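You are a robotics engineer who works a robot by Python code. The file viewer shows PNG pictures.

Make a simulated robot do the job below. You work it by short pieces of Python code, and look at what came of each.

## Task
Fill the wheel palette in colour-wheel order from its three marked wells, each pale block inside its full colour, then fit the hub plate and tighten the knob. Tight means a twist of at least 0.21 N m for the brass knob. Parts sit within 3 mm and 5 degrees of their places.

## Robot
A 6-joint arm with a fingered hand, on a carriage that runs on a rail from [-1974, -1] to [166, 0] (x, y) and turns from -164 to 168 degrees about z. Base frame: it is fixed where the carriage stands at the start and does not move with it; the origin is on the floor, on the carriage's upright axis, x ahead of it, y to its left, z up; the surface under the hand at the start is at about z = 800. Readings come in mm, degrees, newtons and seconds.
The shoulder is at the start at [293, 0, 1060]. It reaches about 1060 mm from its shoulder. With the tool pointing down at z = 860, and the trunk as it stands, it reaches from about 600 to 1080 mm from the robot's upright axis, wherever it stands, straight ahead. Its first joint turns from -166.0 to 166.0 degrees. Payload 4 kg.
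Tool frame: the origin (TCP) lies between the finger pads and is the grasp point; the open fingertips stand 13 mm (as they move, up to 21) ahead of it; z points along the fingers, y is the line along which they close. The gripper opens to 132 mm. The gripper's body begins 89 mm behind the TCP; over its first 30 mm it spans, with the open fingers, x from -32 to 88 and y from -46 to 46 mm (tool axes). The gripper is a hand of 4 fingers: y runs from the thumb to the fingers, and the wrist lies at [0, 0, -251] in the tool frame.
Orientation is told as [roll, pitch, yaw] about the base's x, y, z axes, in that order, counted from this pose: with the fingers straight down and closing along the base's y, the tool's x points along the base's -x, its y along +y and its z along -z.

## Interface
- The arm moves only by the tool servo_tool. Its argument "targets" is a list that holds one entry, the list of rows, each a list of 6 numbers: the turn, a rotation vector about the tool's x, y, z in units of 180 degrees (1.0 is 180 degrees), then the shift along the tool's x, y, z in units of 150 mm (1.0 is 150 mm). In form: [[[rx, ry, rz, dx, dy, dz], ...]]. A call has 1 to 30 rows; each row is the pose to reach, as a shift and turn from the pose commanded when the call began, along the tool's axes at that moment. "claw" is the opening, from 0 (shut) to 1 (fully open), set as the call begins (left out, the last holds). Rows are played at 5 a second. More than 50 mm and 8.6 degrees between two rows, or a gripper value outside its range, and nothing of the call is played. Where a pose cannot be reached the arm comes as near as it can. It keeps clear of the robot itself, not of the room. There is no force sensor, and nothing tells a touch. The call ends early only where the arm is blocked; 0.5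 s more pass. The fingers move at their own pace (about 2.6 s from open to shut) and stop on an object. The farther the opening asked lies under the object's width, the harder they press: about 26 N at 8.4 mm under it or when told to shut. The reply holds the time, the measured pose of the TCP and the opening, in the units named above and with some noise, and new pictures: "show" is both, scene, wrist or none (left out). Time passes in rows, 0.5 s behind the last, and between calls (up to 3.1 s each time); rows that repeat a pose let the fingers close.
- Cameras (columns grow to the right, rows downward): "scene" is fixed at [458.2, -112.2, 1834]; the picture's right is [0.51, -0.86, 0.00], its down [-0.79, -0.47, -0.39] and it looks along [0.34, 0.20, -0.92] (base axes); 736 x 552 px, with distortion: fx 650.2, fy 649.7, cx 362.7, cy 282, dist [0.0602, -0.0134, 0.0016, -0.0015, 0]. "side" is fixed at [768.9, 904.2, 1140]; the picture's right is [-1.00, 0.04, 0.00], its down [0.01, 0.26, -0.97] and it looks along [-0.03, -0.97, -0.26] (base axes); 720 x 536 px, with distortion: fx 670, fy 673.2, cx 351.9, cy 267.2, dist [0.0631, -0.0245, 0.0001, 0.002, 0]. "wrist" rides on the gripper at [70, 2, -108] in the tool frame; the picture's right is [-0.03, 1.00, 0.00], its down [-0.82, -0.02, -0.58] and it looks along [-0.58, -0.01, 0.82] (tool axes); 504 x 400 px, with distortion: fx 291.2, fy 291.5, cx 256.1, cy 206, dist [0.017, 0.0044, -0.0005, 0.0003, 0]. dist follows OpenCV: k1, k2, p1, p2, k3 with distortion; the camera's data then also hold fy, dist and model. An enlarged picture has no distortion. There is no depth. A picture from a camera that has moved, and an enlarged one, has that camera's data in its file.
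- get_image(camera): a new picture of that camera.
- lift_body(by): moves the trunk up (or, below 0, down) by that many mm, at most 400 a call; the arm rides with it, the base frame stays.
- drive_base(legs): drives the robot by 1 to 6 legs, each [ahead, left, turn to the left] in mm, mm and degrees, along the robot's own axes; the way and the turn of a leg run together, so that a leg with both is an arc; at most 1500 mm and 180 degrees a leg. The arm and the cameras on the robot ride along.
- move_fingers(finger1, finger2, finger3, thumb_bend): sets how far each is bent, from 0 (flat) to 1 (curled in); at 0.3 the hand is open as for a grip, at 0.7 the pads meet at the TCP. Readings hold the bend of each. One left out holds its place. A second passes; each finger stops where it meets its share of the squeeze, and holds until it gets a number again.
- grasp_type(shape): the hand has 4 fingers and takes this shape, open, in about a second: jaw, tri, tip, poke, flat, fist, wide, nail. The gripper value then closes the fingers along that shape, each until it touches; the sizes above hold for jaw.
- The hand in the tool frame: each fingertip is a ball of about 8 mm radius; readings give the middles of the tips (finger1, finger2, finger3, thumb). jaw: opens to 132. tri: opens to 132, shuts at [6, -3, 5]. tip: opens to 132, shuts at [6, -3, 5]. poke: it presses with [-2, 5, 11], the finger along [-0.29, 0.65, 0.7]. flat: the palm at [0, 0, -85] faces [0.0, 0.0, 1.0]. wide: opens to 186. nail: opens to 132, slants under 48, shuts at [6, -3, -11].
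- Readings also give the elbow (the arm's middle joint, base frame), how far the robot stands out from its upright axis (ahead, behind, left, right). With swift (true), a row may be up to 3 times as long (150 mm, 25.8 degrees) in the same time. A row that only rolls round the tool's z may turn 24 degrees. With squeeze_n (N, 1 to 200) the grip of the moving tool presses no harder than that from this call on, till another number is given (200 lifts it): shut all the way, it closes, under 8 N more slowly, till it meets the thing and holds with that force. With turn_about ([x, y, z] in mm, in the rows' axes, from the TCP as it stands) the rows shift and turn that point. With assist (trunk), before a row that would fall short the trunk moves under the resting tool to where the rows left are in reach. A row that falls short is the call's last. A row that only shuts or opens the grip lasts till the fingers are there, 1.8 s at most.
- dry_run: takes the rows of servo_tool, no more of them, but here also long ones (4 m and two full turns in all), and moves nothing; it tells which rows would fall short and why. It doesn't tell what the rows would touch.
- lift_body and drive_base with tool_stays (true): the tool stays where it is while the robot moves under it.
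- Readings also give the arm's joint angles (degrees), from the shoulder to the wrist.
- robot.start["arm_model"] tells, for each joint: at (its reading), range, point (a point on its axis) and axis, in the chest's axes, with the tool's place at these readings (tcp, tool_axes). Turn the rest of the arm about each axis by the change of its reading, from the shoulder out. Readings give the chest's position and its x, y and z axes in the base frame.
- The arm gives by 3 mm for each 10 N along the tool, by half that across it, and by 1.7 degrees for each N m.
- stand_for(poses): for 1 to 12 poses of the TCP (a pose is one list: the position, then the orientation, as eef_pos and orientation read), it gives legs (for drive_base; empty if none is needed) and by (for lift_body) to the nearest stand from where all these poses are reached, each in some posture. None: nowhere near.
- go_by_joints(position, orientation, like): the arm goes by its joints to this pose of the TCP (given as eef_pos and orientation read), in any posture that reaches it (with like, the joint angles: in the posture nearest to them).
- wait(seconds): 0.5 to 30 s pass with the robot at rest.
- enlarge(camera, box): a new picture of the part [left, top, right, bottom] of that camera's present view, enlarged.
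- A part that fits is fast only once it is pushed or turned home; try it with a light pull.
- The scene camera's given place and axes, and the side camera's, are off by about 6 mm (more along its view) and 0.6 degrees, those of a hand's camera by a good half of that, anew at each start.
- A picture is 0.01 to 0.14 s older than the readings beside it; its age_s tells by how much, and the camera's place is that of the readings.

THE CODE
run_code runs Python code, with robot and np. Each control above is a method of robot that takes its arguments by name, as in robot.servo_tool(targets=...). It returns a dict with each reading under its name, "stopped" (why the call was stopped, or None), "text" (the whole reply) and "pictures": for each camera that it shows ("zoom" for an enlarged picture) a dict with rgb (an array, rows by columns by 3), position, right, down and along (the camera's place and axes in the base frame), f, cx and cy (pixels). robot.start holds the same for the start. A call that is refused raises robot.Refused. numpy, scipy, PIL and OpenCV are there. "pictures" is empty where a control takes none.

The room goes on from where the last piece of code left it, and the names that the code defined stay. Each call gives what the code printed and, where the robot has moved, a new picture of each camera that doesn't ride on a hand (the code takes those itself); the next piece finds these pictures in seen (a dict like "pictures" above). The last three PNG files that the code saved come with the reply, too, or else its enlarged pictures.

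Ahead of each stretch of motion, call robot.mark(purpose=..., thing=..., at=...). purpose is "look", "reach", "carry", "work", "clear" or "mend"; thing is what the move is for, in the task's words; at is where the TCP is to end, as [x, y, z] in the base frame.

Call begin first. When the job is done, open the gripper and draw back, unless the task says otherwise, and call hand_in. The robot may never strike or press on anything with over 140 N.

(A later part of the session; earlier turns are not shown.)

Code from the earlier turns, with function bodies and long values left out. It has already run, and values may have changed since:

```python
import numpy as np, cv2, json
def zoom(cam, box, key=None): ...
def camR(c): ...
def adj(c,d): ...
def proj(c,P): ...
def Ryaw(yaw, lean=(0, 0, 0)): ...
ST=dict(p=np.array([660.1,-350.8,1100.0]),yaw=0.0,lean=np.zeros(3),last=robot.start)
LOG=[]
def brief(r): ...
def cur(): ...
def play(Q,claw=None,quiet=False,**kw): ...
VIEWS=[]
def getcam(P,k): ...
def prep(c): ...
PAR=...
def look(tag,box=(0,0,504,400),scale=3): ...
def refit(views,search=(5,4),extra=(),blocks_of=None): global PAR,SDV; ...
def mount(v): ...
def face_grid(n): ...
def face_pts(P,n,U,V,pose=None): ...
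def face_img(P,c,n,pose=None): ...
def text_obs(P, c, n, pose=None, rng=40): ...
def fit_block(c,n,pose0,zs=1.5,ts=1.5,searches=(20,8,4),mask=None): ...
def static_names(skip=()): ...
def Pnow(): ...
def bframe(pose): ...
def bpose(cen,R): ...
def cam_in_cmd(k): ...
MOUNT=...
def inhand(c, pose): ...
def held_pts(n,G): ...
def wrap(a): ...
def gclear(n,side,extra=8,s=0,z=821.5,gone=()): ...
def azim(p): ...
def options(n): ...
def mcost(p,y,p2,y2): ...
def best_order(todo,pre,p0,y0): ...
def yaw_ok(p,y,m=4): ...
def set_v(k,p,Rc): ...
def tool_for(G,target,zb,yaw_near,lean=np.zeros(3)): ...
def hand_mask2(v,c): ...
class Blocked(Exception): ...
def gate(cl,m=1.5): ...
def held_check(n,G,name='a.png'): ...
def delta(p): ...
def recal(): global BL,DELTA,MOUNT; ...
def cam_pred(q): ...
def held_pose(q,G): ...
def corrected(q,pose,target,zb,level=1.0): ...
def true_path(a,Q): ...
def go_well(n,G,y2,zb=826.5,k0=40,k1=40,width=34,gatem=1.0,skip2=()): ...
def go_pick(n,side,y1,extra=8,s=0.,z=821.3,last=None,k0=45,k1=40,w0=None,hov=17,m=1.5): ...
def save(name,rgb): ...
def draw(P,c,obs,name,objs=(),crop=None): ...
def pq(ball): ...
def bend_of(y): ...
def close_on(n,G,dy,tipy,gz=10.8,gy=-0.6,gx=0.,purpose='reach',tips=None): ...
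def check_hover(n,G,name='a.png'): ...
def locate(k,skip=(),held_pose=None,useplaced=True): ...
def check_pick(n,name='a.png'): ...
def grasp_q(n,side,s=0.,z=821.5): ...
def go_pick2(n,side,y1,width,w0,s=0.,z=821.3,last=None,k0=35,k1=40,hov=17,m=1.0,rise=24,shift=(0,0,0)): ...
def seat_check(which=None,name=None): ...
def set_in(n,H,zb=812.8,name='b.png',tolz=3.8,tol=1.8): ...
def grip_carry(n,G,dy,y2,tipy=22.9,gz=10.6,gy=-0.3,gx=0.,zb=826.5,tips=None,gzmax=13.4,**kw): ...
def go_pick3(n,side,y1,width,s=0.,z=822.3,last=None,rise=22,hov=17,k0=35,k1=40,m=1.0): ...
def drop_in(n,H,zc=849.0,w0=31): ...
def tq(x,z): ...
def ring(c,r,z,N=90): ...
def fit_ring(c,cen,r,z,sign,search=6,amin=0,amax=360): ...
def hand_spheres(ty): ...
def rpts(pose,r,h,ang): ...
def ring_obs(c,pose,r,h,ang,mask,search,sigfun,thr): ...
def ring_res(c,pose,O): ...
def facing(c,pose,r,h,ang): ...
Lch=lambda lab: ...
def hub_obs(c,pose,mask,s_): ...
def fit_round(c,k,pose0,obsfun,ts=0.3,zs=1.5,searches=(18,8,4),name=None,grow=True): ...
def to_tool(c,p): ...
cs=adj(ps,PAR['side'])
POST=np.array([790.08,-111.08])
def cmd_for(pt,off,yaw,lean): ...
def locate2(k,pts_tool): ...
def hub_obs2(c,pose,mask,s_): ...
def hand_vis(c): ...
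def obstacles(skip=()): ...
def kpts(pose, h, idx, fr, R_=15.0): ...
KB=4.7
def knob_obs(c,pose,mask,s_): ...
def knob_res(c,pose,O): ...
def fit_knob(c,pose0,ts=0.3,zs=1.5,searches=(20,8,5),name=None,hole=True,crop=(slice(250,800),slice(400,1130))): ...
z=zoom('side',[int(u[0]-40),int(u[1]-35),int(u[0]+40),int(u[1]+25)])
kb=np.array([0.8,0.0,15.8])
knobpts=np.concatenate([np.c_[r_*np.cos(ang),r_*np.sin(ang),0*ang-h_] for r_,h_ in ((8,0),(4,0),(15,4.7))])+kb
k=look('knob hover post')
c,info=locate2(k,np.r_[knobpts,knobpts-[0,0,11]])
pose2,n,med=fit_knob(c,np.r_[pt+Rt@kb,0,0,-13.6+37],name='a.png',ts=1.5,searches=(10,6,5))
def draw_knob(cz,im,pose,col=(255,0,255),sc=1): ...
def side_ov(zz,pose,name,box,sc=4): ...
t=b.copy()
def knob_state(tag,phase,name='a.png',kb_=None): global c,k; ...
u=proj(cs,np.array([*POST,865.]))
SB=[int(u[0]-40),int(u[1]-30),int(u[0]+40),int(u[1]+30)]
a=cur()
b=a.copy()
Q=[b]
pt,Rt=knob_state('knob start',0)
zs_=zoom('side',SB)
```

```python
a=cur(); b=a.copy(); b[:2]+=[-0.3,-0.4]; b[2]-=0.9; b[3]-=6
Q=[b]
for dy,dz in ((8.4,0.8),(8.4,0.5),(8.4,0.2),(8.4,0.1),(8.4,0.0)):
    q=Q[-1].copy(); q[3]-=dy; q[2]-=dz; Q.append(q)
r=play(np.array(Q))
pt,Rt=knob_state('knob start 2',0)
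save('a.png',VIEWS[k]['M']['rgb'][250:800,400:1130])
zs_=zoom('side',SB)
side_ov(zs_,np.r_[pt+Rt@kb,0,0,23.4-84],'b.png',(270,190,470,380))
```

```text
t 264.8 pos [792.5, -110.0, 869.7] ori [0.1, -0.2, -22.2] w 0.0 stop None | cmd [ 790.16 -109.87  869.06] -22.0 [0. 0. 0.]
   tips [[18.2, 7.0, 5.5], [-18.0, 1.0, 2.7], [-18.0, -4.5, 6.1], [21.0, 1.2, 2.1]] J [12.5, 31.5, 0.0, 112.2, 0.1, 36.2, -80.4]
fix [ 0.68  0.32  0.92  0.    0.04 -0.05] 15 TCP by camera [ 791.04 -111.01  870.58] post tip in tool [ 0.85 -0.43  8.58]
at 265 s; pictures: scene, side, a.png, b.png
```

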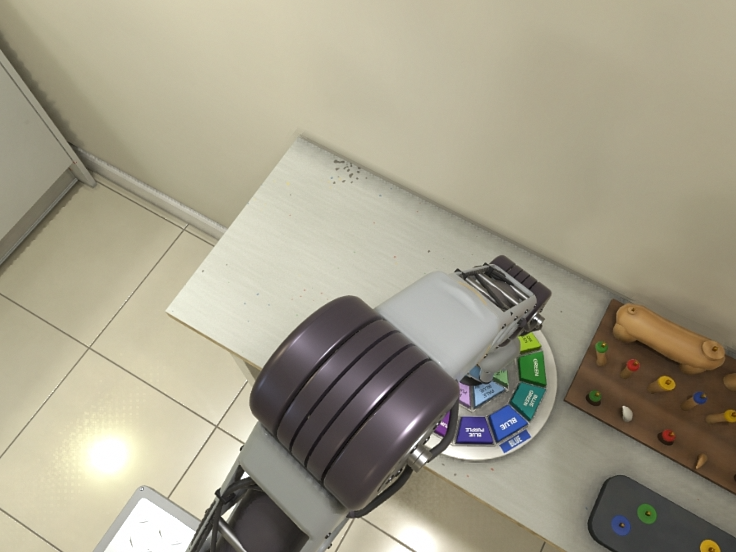

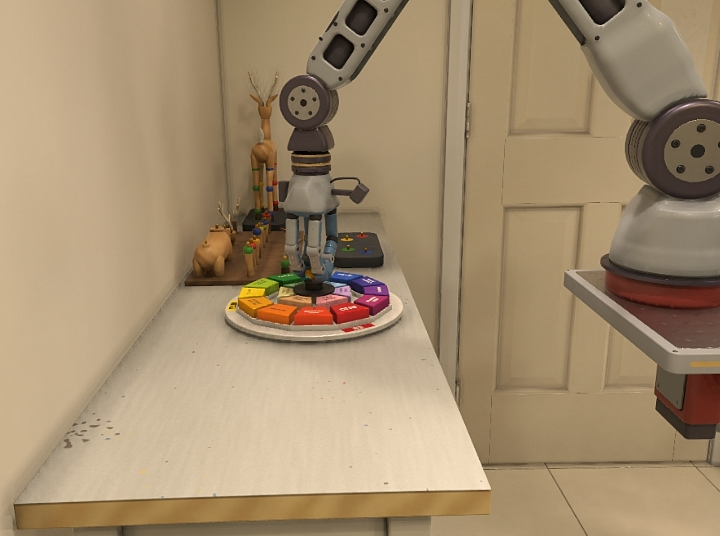

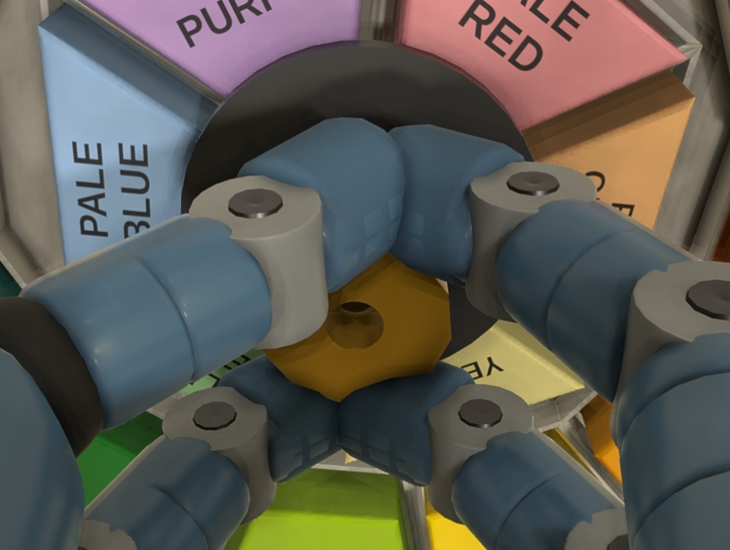

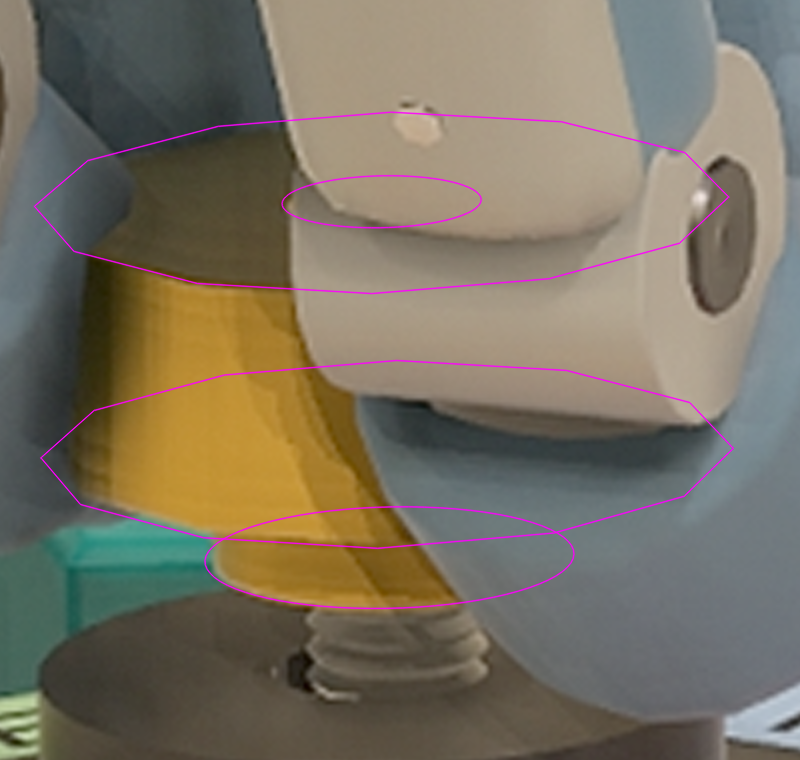

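```python
def spin_rows(dyaw,wmax=23.5,acc=12):
    tot=abs(dyaw); n=int(np.ceil(tot/wmax))
    while True:
        i=np.arange(n); w=np.minimum(wmax,np.minimum((i+1)*acc,(n-i)*acc))
        if w.sum()>=tot: break
        n+=1
    return np.sign(dyaw)*np.cumsum(w*tot/w.sum())
def spin(dyaw,dz=0.,claw=None,hold=0,wmax=23.5,acc=12,quiet=False,**kw):
    a=cur(); assert np.allclose(a[4:],0)
    Y=np.r_[np.zeros(hold),spin_rows(dyaw,wmax,acc)]
    rows=[[0.,0.,float(-y/180),0.,0.,float(-dz*y/dyaw/150)] for y in Y]
    arg=dict(targets=[rows],**kw)
    if claw is not None: arg['claw']=float(claw)
    r=robot.servo_tool(**arg)
    ST['p']=a[:3]+[0,0,dz]; ST['yaw']=float(a[3]+dyaw); ST['last']=r
    LOG.append((cur(),r['eef_pos'],r['orientation'],r['width'],r['fingertips'],r['joint angles']))
    if r['stopped']: print('STOPPED',r['text'])
    if not quiet: brief(r)
    return r
try:
    r=spin(-246,-0.7)
except robot.Refused as e:
    print('refused',e)
print(cur())
```

```text
t 267.5 pos [791.7, -108.0, 869.5] ori [0.1, -0.2, 91.9] w 0.0 stop None | cmd [ 790.16 -109.87  868.36] -268.0 [0. 0. 0.]
   tips [[18.2, 7.0, 5.5], [-18.0, 1.0, 2.7], [-18.0, -4.5, 6.1], [21.0, 1.2, 2.1]] J [12.4, 31.6, 0.0, 112.2, 0.3, 36.3, 165.3]
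[ 790.16 -109.87  868.36 -268.      0.      0.      0.  ]
at 267 s; pictures: scene, side
```

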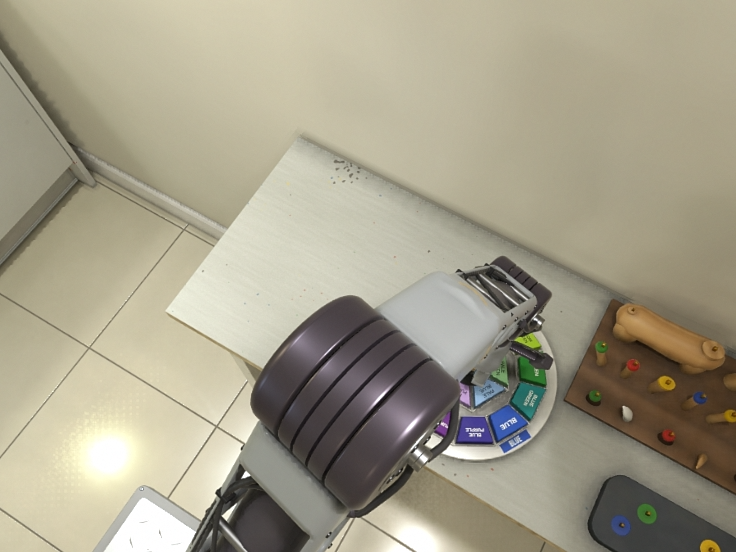

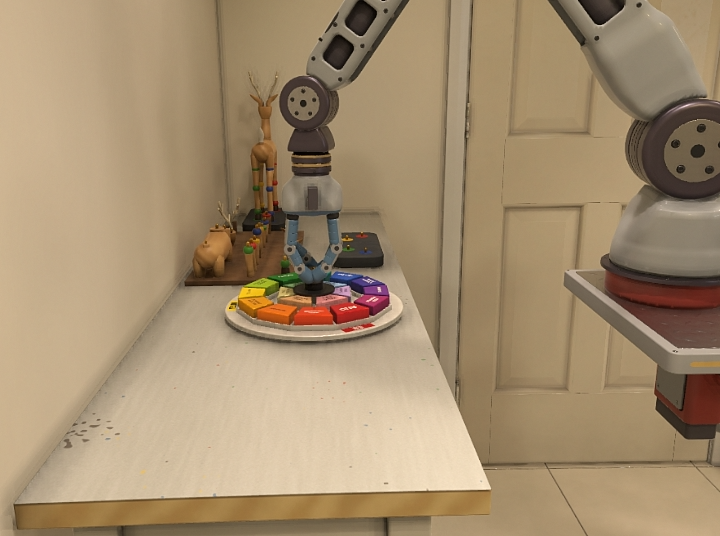

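```python
pt,Rt=knob_state('stroke 1 end',0)
save('a.png',VIEWS[k]['M']['rgb'][250:800,400:1130])
zs_=zoom('side',SB)
side_ov(zs_,np.r_[pt+Rt@kb,0,0,23.4-330],'b.png',(270,190,470,380))
```

```text
fix [-0.26  1.03  0.24  0.07 -0.01  0.3 ] 15 TCP by camera [ 789.83 -110.1   869.33] post tip in tool [ 1.   -0.21  7.33]
at 267 s; pictures: a.png, b.png
```

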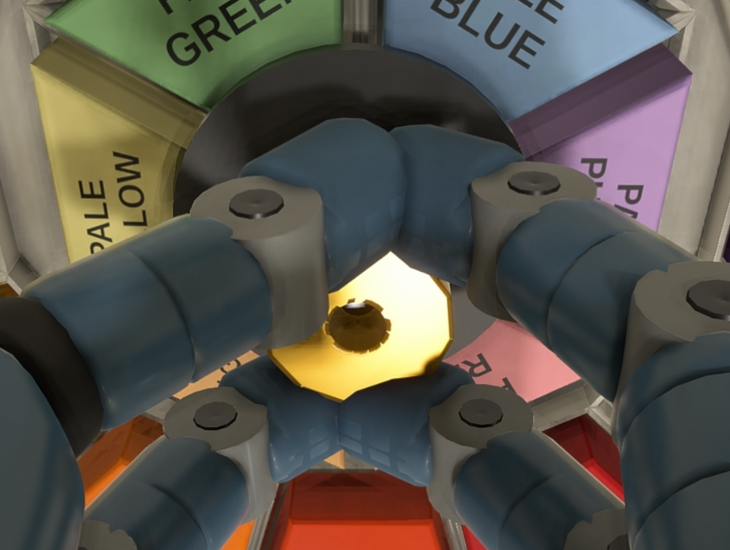

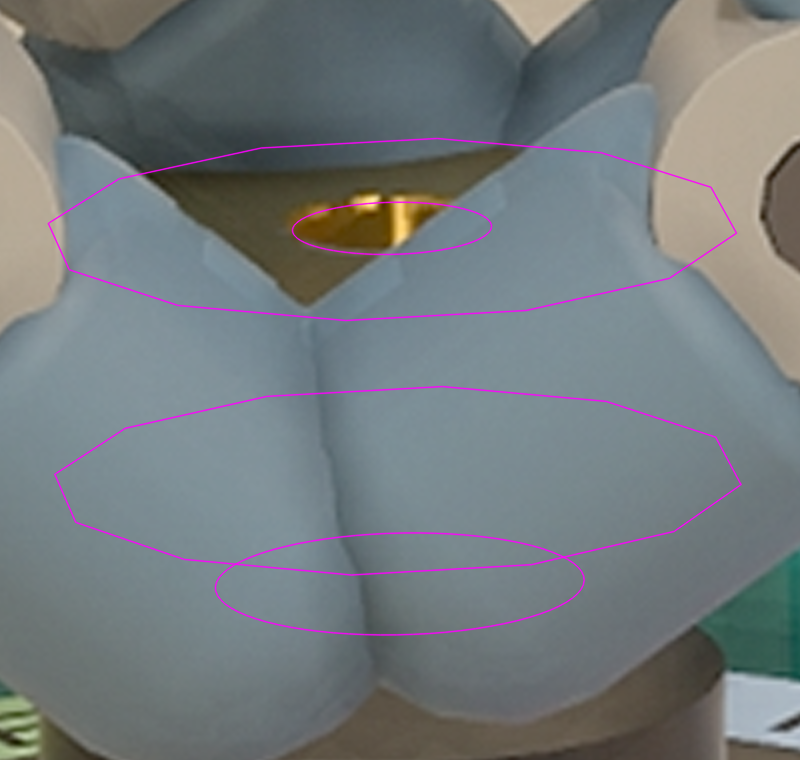

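```python
r=play([cur()],claw=27/132)
ty=np.abs(np.array(r['fingertips'])[:,1])
assert ty.min()>16, ty
r=spin(330,+1.0)
def knob_free(tag,z0,ph0,name='a.png'):
    global k,c
    k=look(tag); c,info=locate2(k,np.r_[knobpts,knobpts-[0,0,11]])
    Rt=camR(c).T@MOUNT[1]; pt=c['position']-Rt@MOUNT[0]
    best=None
    for dph in (0,10,-10):
        o=fit_knob(c,[*POST,z0,0,0,ph0+dph],ts=0.5,zs=1.0,searches=(12,6,5))
        if best is None or o[1]/(0.3+o[2])>best[1]/(0.3+best[2]): best=o
    pose,n,med=fit_knob(c,best[0],ts=0.5,zs=1.0,searches=(5,),name=name)
    print('fix',np.round(info['fix'],2),info['tx'],'TCP',np.round(pt,2),'knob',np.round(pose,2),n,round(med,2),'in tool',np.round(to_tool(c,pose[:3]),2))
    return pose
kp=knob_free('back 1',853.8,23.4-330+300)
zs_=zoom('side',SB); side_ov(zs_,kp,'b.png',(270,190,470,380))
```

```text
t 268.7 pos [790.9, -109.2, 868.1] ori [0.1, -0.1, 91.9] w 28.7 stop None | cmd [ 790.16 -109.87  868.36] -268.0 [0. 0. 0.]
   tips [[17.8, 21.8, 4.7], [-18.3, 21.8, 5.7], [-19.3, -21.6, 4.5], [18.7, -22.4, 3.7]] J [12.4, 31.7, 0.0, 112.2, 0.2, 36.2, 165.5]
t 272.3 pos [791.0, -109.2, 869.7] ori [0.2, -0.1, 62.4] w 27.6 stop None | cmd [ 790.16 -109.87  869.36] 62.0 [0. 0. 0.]
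   tips [[17.8, 21.8, 4.7], [-18.3, 21.8, 5.7], [-19.3, -21.6, 4.5], [18.7, -22.4, 3.7]] J [12.4, 31.5, 0.0, 112.2, 0.1, 36.4, -164.7]
fix [ 0.02  0.52  0.17 -0.02  0.08  0.24] 19 TCP [ 790.06 -110.62  870.1 ] knob [ 790.08 -111.08  853.8     0.      0.     -6.6 ] 0 -1 in tool [ 0.38 -0.25 16.3 ]
at 272 s; pictures: scene, side, a.png, b.png
```

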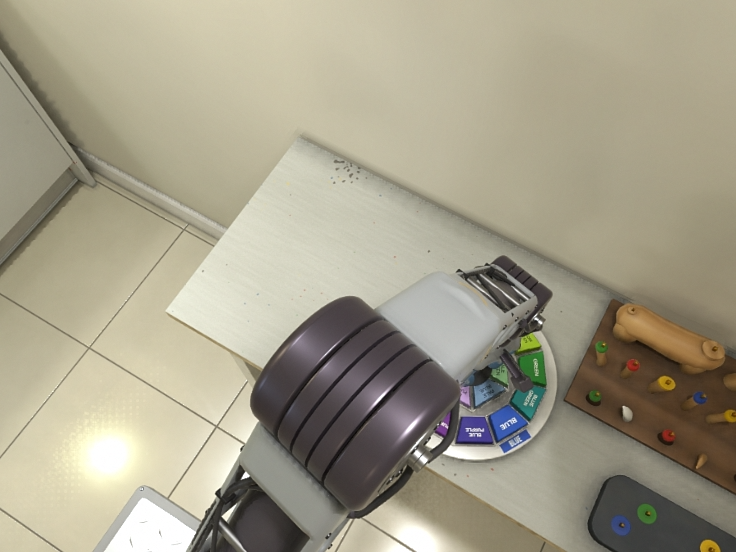

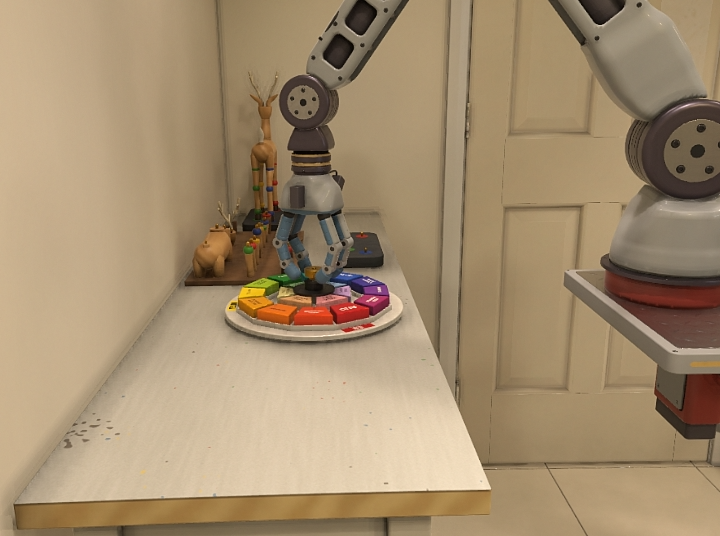

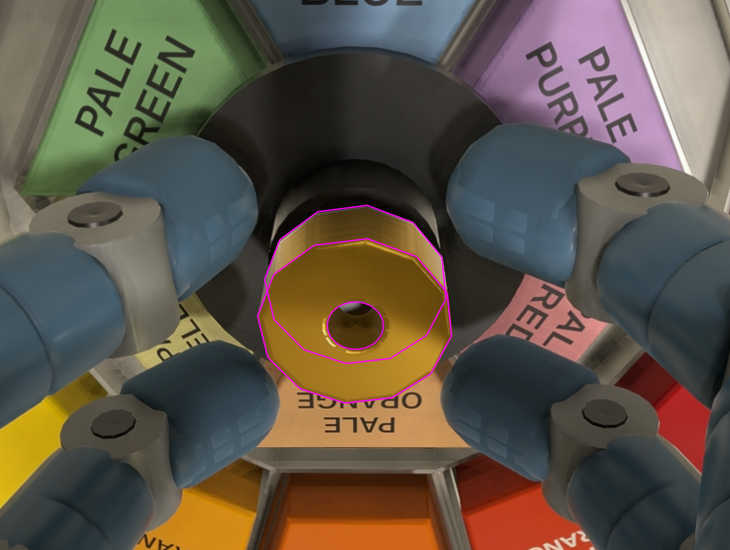

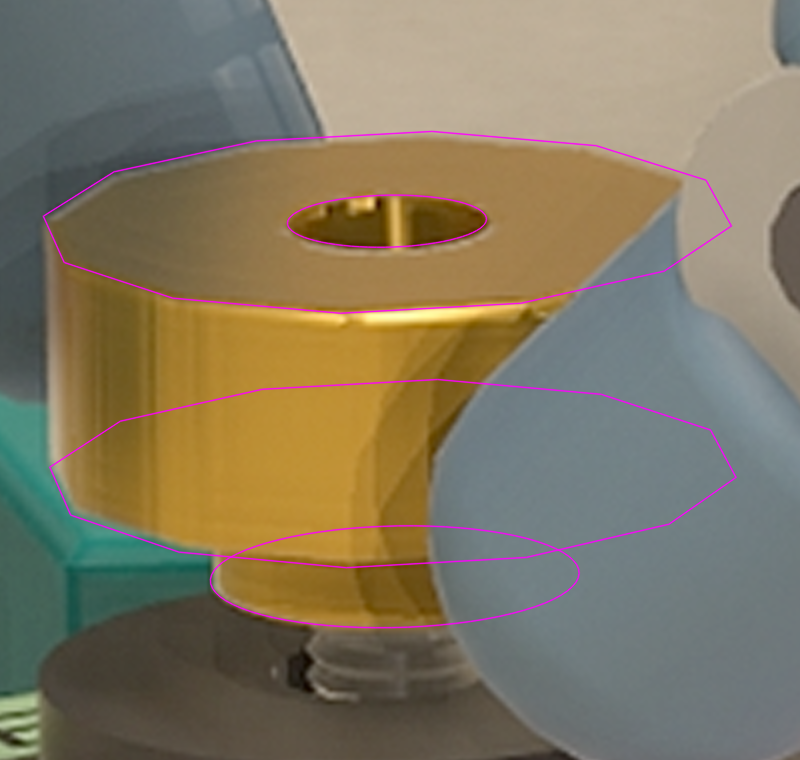

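```python
def locate2(k,pts_tool):
    v=VIEWS[k]; M=v['M']; prep(M); set_v(k,*cam_pred(v['cmd'])); c=getcam(PAR,k); q=v['cmd']
    W=q[:3]+delta(q)+pts_tool@Ryaw(q[3],q[4:7]).T
    m=np.zeros_like(M['bad']); cv2.fillConvexPoly(m,cv2.convexHull(proj(c,W).astype(np.int32)),1); m=cv2.dilate(m,np.ones((21,21),np.uint8))
    b0=M['bad']; M['bad']=b0|m
    try: c,info=locate(k)
    finally: M['bad']=b0
    return getcam(PAR,k),info
c=getcam(PAR,k); kp0,n,med=fit_knob(c,kp,ts=0.5,zs=1.0,searches=(8,5)); print('before',kp0,n,med)
ZS=[zs_]
r=play([cur()],claw=0,squeeze_n=16)
r=spin(-330,-1.15)
kk=look('stroke 2 end'); save('c.png',VIEWS[kk]['M']['rgb'][250:800,400:1130])
print(r['bend'])
```

```text
before [ 790.3  -111.02  853.19   -2.75   -0.01   -5.41] 72 0.3950698188172771
t 274.0 pos [791.3, -109.1, 867.6] ori [0.3, 0.1, 62.0] w 3.5 stop None | cmd [ 790.16 -109.87  869.36] 62.0 [0. 0. 0.]
   tips [[18.0, 6.8, 3.5], [-18.0, 6.2, 3.2], [-18.0, -5.1, 4.3], [20.0, -5.9, 3.2]] J [12.3, 31.6, 0.0, 112.3, 0.0, 36.4, -164.3]
t 277.6 pos [789.8, -109.4, 866.8] ori [0.4, 0.0, 92.3] w 0.0 stop None | cmd [ 790.16 -109.87  868.21] -268.0 [0. 0. 0.]
   tips [[17.8, 7.8, 5.1], [-16.7, 5.9, 3.9], [-18.0, -3.7, 3.5], [20.1, 1.3, 2.1]] J [12.4, 31.6, 0.0, 112.4, 0.1, 36.2, 165.1]
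[0.71, 0.71, 0.72, 0.74]
at 278 s; pictures: scene, side, c.png
```

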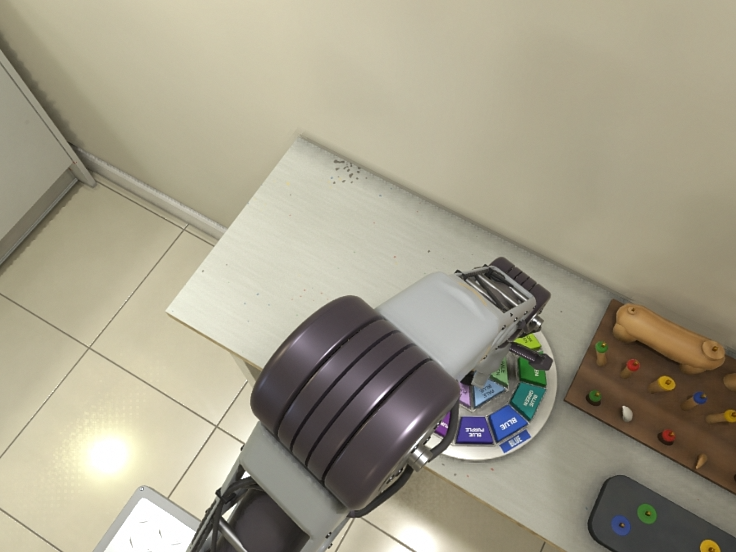

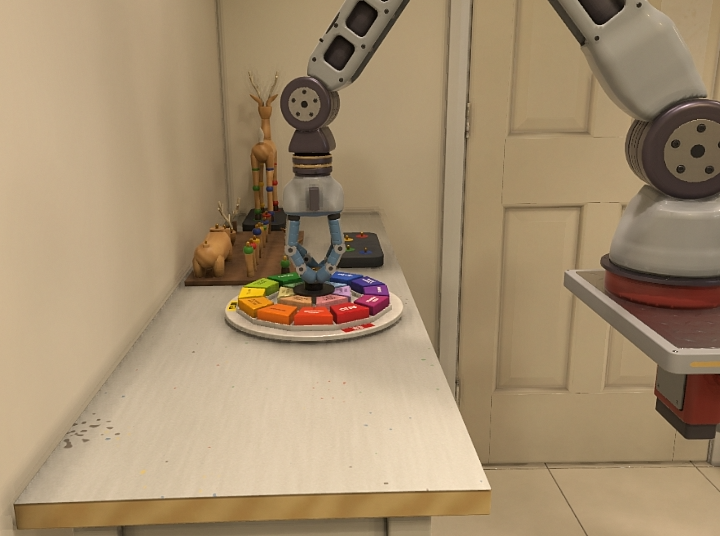

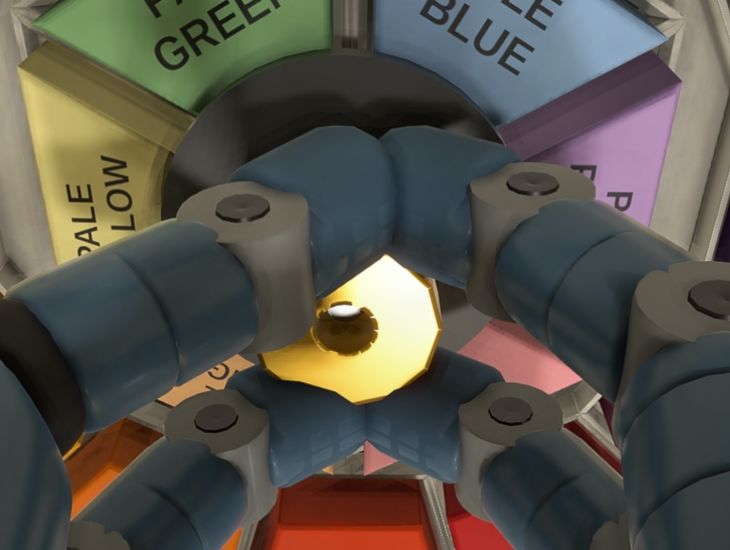

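```python
r=play([cur()],claw=27/132)
ty=np.abs(np.array(r['fingertips'])[:,1])
assert ty.min()>16, ty
r=spin(330,-0.3)
kp=knob_free('back 2',852.6,-6.6+30)
zs_=zoom('side',SB); ZS.append(zs_); side_ov(zs_,np.r_[POST,852.65,0,0,kp[5]],'b.png',(270,190,470,380))
# shift of palette and knob between the two side zooms
def shift(A,B,box,rng=14):
    g=lambda z:cv2.cvtColor(z['rgb'],cv2.COLOR_RGB2GRAY).astype(np.float32)
    x0,y0,x1,y1=box; T=g(A)[y0:y1,x0:x1]; S=g(B)[y0-rng:y1+rng,x0-rng:x1+rng]
    m=cv2.matchTemplate(S,T,cv2.TM_CCOEFF_NORMED); j,i=np.unravel_index(m.argmax(),m.shape)
    sub=lambda a,b,c_:0.5*(a-c_)/(a-2*b+c_)
    if min(i,j)==0 or max(i,j)==2*rng: return None
    return np.round([i-rng+sub(*m[j,i-1:i+2]),j-rng+sub(*m[j-1:j+2,i]),m.max()],2)
for nm,bx in (('pale orange',(120,475,330,520)),('pale red',(400,480,620,520)),('green',(20,320,120,370)),('knob hole',(335,230,400,258)),('knob low',(285,305,370,350))): print(nm,shift(ZS[-2],ZS[-1],bx))
```

```text
t 278.9 pos [790.3, -109.8, 868.3] ori [0.0, -0.1, 92.3] w 28.5 stop None | cmd [ 790.16 -109.87  868.21] -268.0 [0. 0. 0.]
   tips [[17.2, 21.9, 5.5], [-17.4, 20.8, 4.4], [-18.0, -21.2, 5.0], [18.3, -22.3, 4.9]] J [12.4, 31.6, 0.0, 112.3, 0.1, 36.2, 165.3]
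t 282.8 pos [790.6, -109.5, 868.0] ori [0.1, 0.1, 62.1] w 27.7 stop None | cmd [ 790.16 -109.87  867.91] 62.0 [0. 0. 0.]
   tips [[17.2, 21.9, 5.5], [-17.4, 20.8, 4.4], [-17.7, -21.4, 5.0], [18.4, -21.5, 4.9]] J [12.4, 31.6, 0.0, 112.4, 0.0, 35.9, -164.6]
fix [-0.37  0.17 -0.12 -0.06 -0.02  0.14] 18 TCP [ 789.97 -111.14  868.38] knob [ 790.48 -111.03  851.92   -2.85   -0.08   28.03] 66 0.28 in tool [-0.35 -0.39 16.45]
pale orange [-0.02 -0.02  1.  ]
pale red [-0. -0.  1.]
green [-0.02  0.03  1.  ]
knob hole [-0.35  6.35  0.65]
knob low [0.1  6.1  0.96]
at 283 s; pictures: scene, side, a.png, b.png
```

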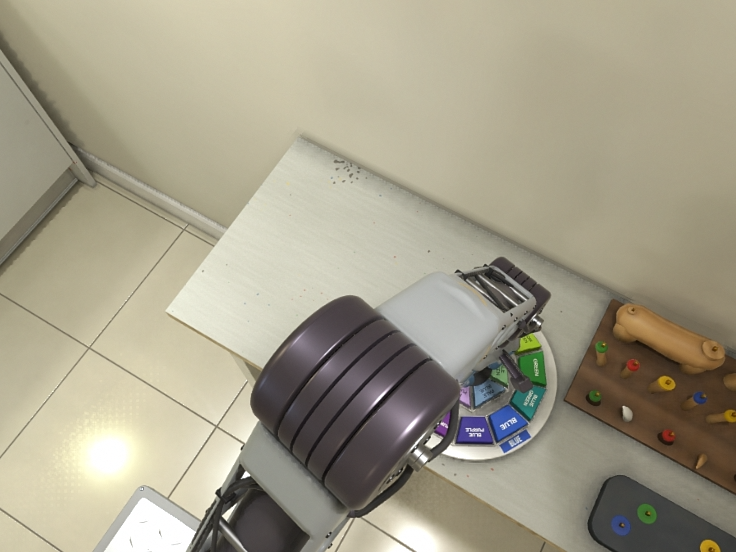

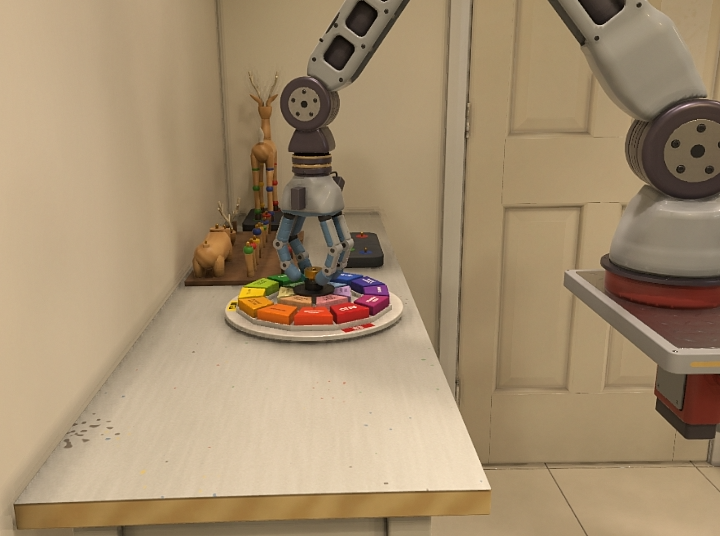

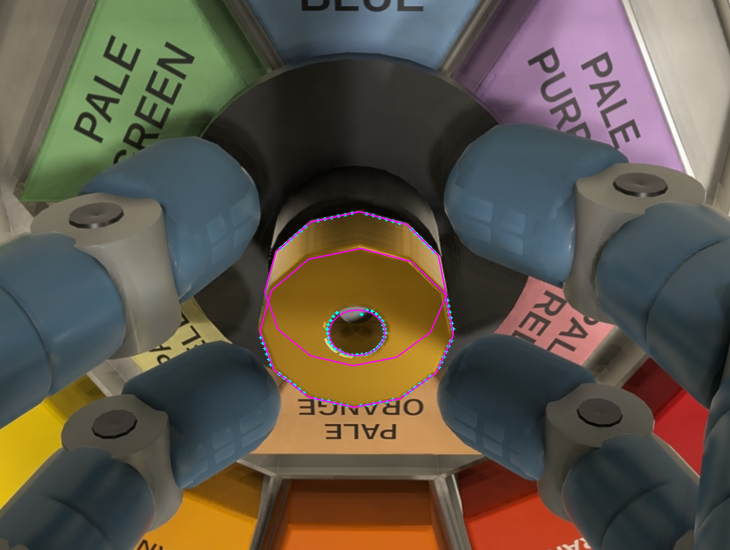

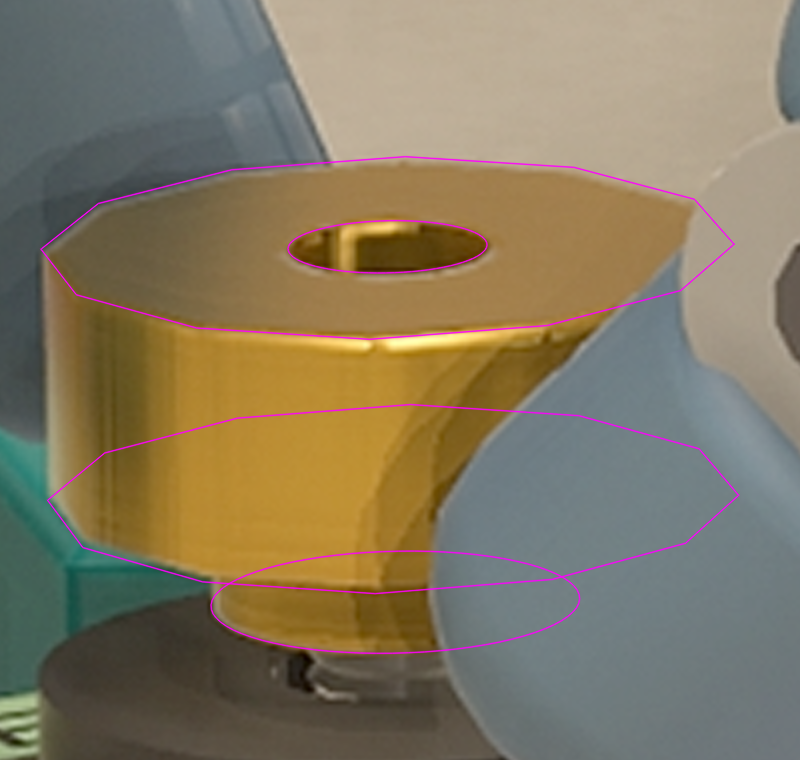

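```python
cz=adj(zs_,PAR['side']); sc=4
im=cv2.resize(np.clip(255*(zs_['rgb']/255.*1.6)**0.6,0,255).astype(np.uint8),None,fx=sc,fy=sc,interpolation=cv2.INTER_CUBIC); im0=im.copy()
A=np.arange(0,360,3.)
for pts in (rpts(np.r_[POST+[0.5,0],834,0,0],15,16,A),rpts(np.r_[POST+[0.5,0],834,0,0],4.6,16,A),rpts(np.r_[POST,852.65,0,0],8,0,A),rpts(np.r_[POST+[0.5,0],834,0,0],15,4,A)):
    cv2.polylines(im,[(((proj(cz,pts)+0.5)*sc-0.5)*16).astype(np.int32)],True,(255,0,255),1,cv2.LINE_AA,4)
save('a.png',im[300*sc:470*sc,270*sc:470*sc]); save('b.png',im0[300*sc:470*sc,270*sc:470*sc])
g=cv2.GaussianBlur(zs_['rgb'].astype(np.float32),(0,0),0.7)
for x in (345,360): print(x,np.round(g[335:400,x-4:x+5].mean(1).mean(1)).astype(int))
print(proj(cz,rpts(np.r_[POST+[0.5,0],834,0,0],15,16,np.array([80.,85,90,95]))),proj(cz,rpts(np.r_[POST,852.65,0,0],8,0,np.array([65.,80,90]))))
```

```text
345 [83 67 64 67 67 65 63 62 63 64 66 66 64 68 76 80 74 54 35 27 24 25 26 26 23 21 25 33 39 39 36 37 40 41 42 44 47 49 50 50 50 50 50 50 51 52 46 39 39 39 39 40 40
 40 39 39 38 38 38 38 37 37 38 38 38]
360 [96 76 54 48 51 53 52 50 49 50 51 54 54 55 63 74 77 74 58 45 46 49 53 55 48 39 35 37 43 41 33 32 37 39 40 40 42 44 48 49 49 49 50 50 51 52 46 39 38 39 39 39 39
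 39 38 38 38 37 37 38 37 37 37 37 36]
[[349.12 378.98]
 [356.67 379.13]
 [364.3  379.1 ]
 [371.93 378.87]] [[348.05 351.93]
 [359.53 352.76]
 [367.58 352.82]]
at 283 s; pictures: a.png, b.png
```

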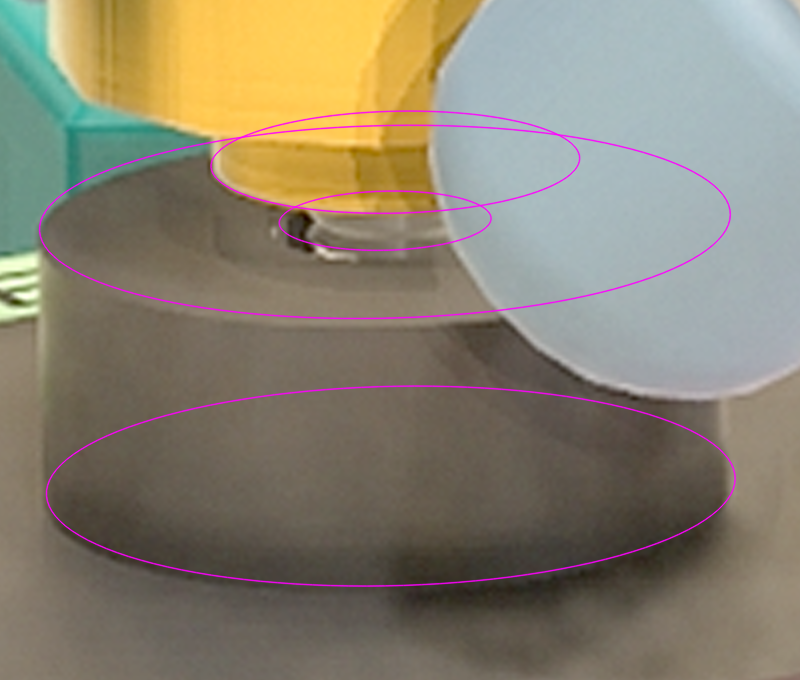

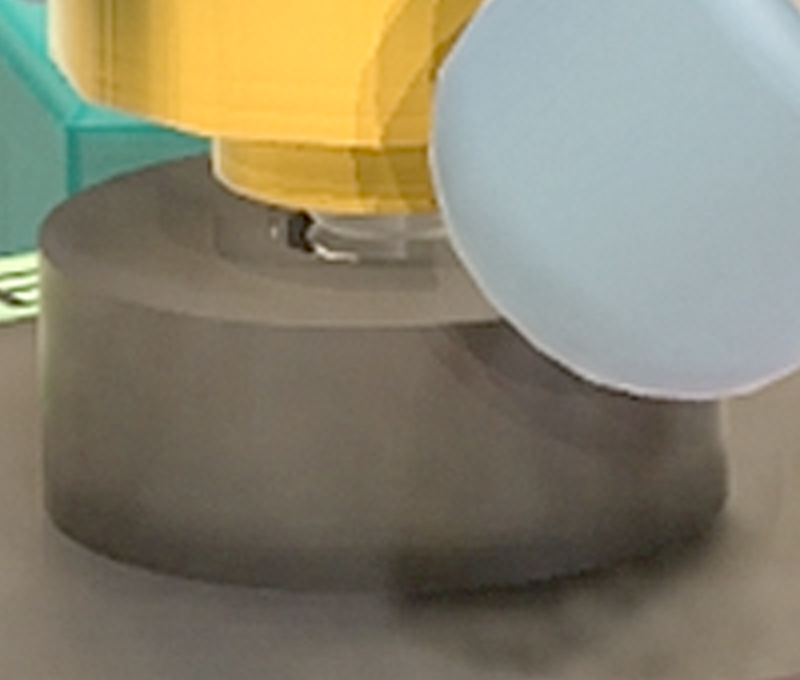

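```python
def stroke(tag,dz=-1.15,back_dz=0.0):
    r=play([cur()],claw=0,squeeze_n=16)
    r=spin(-330,dz)
    r=play([cur()],claw=27/132)
    ty=np.abs(np.array(r['fingertips'])[:,1]); assert ty.min()>16, ty
    r=spin(330,back_dz)
stroke('3',-1.4,0.45)
kp=knob_free('back 3',851.3,kp[5])
zs_=zoom('side',SB); ZS.append(zs_); side_ov(zs_,np.r_[POST,851.5,0,0,kp[5]],'b.png',(270,200,470,390))
for nm,bx in (('pale orange',(120,475,330,520)),('pale red',(400,480,620,520)),('green',(20,320,120,370)),('boss',(275,365,380,440)),('knob low',(285,305,370,345))): print(nm,shift(ZS[-2],ZS[-1],bx))
```

```text
t 284.5 pos [790.7, -108.9, 867.3] ori [0.2, 0.1, 62.1] w 1.9 stop None | cmd [ 790.16 -109.87  867.91] 62.0 [0. 0. 0.]
   tips [[17.8, 4.6, 2.8], [-17.9, 3.8, 4.0], [-18.0, -3.2, 3.4], [19.1, -6.1, 2.8]] J [12.4, 31.8, 0.0, 112.5, 0.1, 35.9, -164.6]
t 288.1 pos [789.9, -109.1, 864.6] ori [0.2, 0.3, 91.8] w 1.8 stop None | cmd [ 790.16 -109.87  866.51] -268.0 [0. 0. 0.]
   tips [[18.4, 4.3, 2.7], [-17.9, 2.4, 3.9], [-18.0, -3.2, 3.4], [20.3, -6.4, 3.5]] J [12.3, 31.9, 0.0, 112.6, -0.4, 35.7, 166.3]
t 289.4 pos [791.3, -109.3, 866.0] ori [0.0, 0.2, 92.0] w 27.7 stop None | cmd [ 790.16 -109.87  866.51] -268.0 [0. 0. 0.]
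   tips [[18.1, 22.3, 5.1], [-17.2, 21.9, 5.0], [-18.2, -21.9, 4.8], [18.0, -22.6, 4.9]] J [12.3, 31.8, 0.0, 112.4, -0.4, 35.8, 166.0]
t 293.1 pos [790.6, -108.9, 866.7] ori [0.0, -0.1, 62.1] w 27.5 stop None | cmd [ 790.16 -109.87  866.96] 62.0 [0. 0. 0.]
   tips [[18.1, 22.3, 5.1], [-17.2, 21.9, 5.0], [-18.2, -21.9, 4.8], [18.0, -22.6, 4.9]] J [12.4, 31.8, 0.0, 112.3, 0.4, 36.0, -164.9]
fix [-0.26  0.78 -0.43  0.09  0.03  0.02] 18 TCP [ 790.11 -110.3   867.24] knob [ 790.04 -111.28  851.16   -3.58    1.5    45.03] 72 0.38 in tool [ 0.91 -0.42 16.08]
pale orange [-0.01 -0.01  1.  ]
pale red [-0.  0.  1.]
green [-0.02  0.04  1.  ]
boss [0.01 0.06 0.97]
knob low [0.89 6.58 0.95]
at 293 s; pictures: scene, side, a.png, b.png
```

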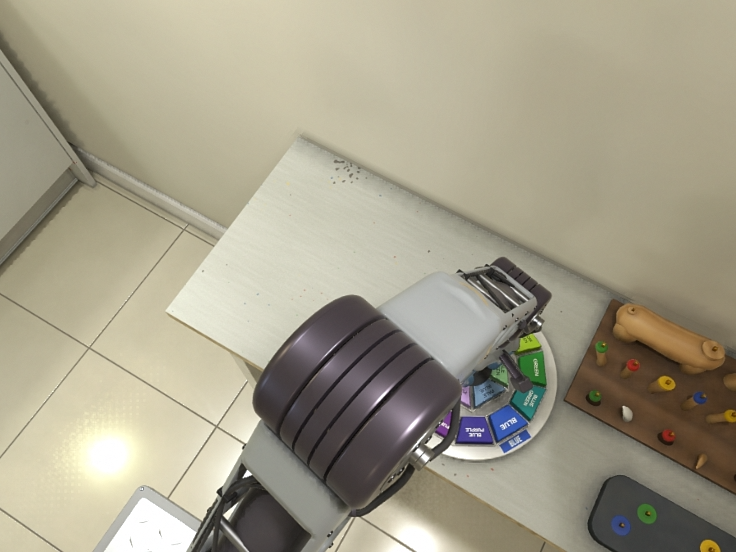

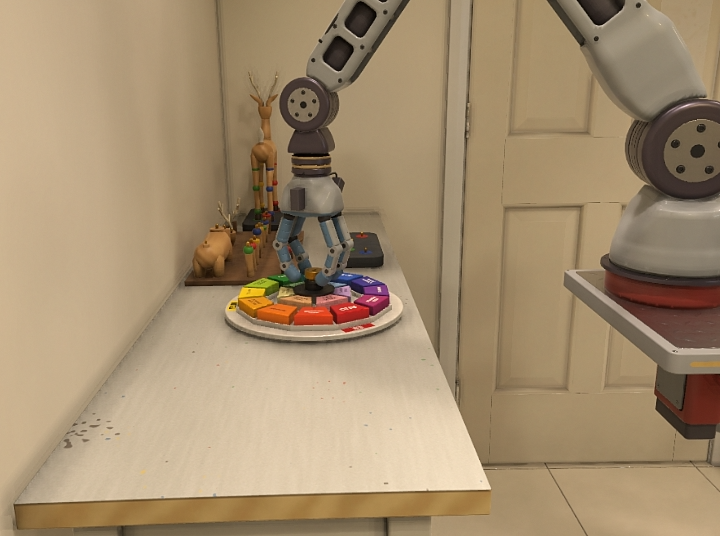

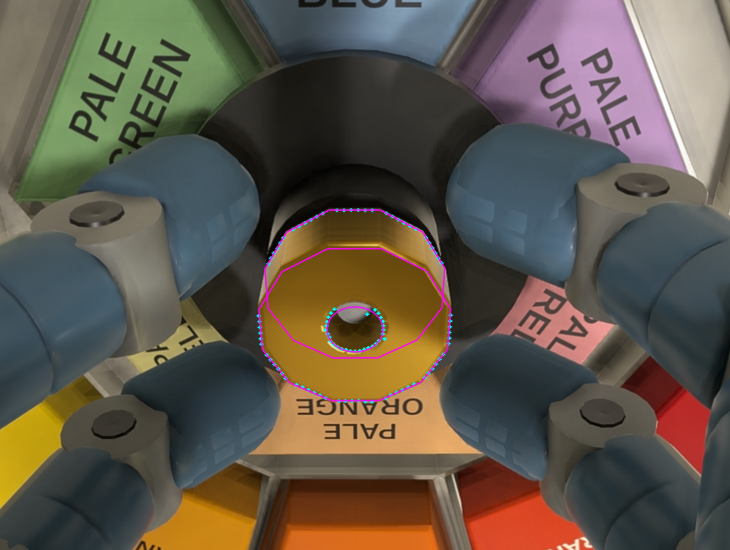

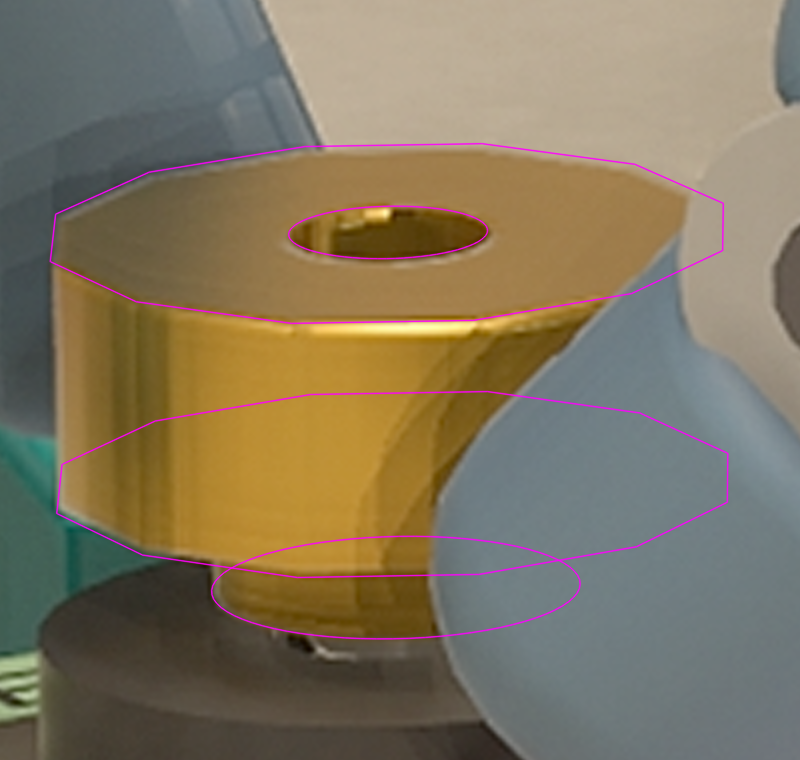

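```python
stroke('4',-1.3,0.3)
kp=knob_free('back 4',850.2,kp[5])
zs_=zoom('side',SB); ZS.append(zs_); side_ov(zs_,np.r_[POST,850.3,0,0,kp[5]],'b.png',(270,200,470,390))
for nm,bx in (('pale orange',(120,475,330,520)),('pale red',(400,480,620,520)),('green',(20,320,120,370)),('boss',(275,375,380,440)),('knob low',(285,310,370,350))): print(nm,shift(ZS[-2],ZS[-1],bx))
sc=4; im0=cv2.resize(np.clip(255*(zs_['rgb']/255.*1.6)**0.6,0,255).astype(np.uint8),None,fx=sc,fy=sc,interpolation=cv2.INTER_CUBIC); save('c.png',im0[300*sc:470*sc,270*sc:470*sc])
```

```text
t 294.6 pos [790.9, -109.0, 866.5] ori [0.0, -0.1, 62.1] w 3.9 stop None | cmd [ 790.16 -109.87  866.96] 62.0 [0. 0. 0.]
   tips [[18.5, 10.1, 4.9], [-18.0, 5.6, 3.8], [-18.0, -7.2, 4.9], [19.8, -9.6, 4.9]] J [12.4, 31.8, 0.0, 112.3, 0.4, 35.9, -164.8]
t 298.2 pos [790.0, -110.0, 865.3] ori [0.2, -0.1, 91.9] w 0.0 stop None | cmd [ 790.16 -109.87  865.66] -268.0 [0. 0. 0.]
   tips [[18.1, 5.6, 4.4], [-18.2, 2.1, 2.3], [-18.4, -3.8, 4.3], [19.8, -2.7, 2.8]] J [12.4, 32.0, 0.0, 112.4, 0.1, 35.8, 165.5]
t 299.4 pos [791.1, -108.6, 865.1] ori [0.1, -0.1, 91.9] w 26.8 stop None | cmd [ 790.16 -109.87  865.66] -268.0 [0. 0. 0.]
   tips [[18.9, 21.6, 4.4], [-17.7, 22.0, 7.0], [-18.3, -22.9, 5.5], [18.8, -21.4, 5.7]] J [12.3, 31.9, 0.0, 112.4, 0.1, 35.8, 165.6]
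t 302.9 pos [790.5, -109.9, 866.5] ori [0.2, -0.1, 62.3] w 27.0 stop None | cmd [ 790.16 -109.87  865.96] 62.0 [0. 0. 0.]
   tips [[17.8, 22.4, 5.1], [-17.6, 22.2, 4.5], [-17.8, -21.5, 5.3], [18.8, -21.4, 5.7]] J [12.5, 31.9, 0.0, 112.3, 0.4, 36.0, -165.1]
fix [-0.22 -0.15 -0.09  0.08  0.07  0.24] 18 TCP [ 789.85 -111.12  866.55] knob [ 790.37 -110.99  849.71   -3.14   -0.04   58.92] 66 0.43 in tool [-0.34 -0.43 16.83]
pale orange [-0.01 -0.01  1.  ]
pale red [ 0.   -0.01  1.  ]
green [0.   0.03 1.  ]
boss [-0.03  0.12  0.99]
knob low [-0.1   5.96  0.92]
at 303 s; pictures: scene, side, a.png, b.png, c.png
```

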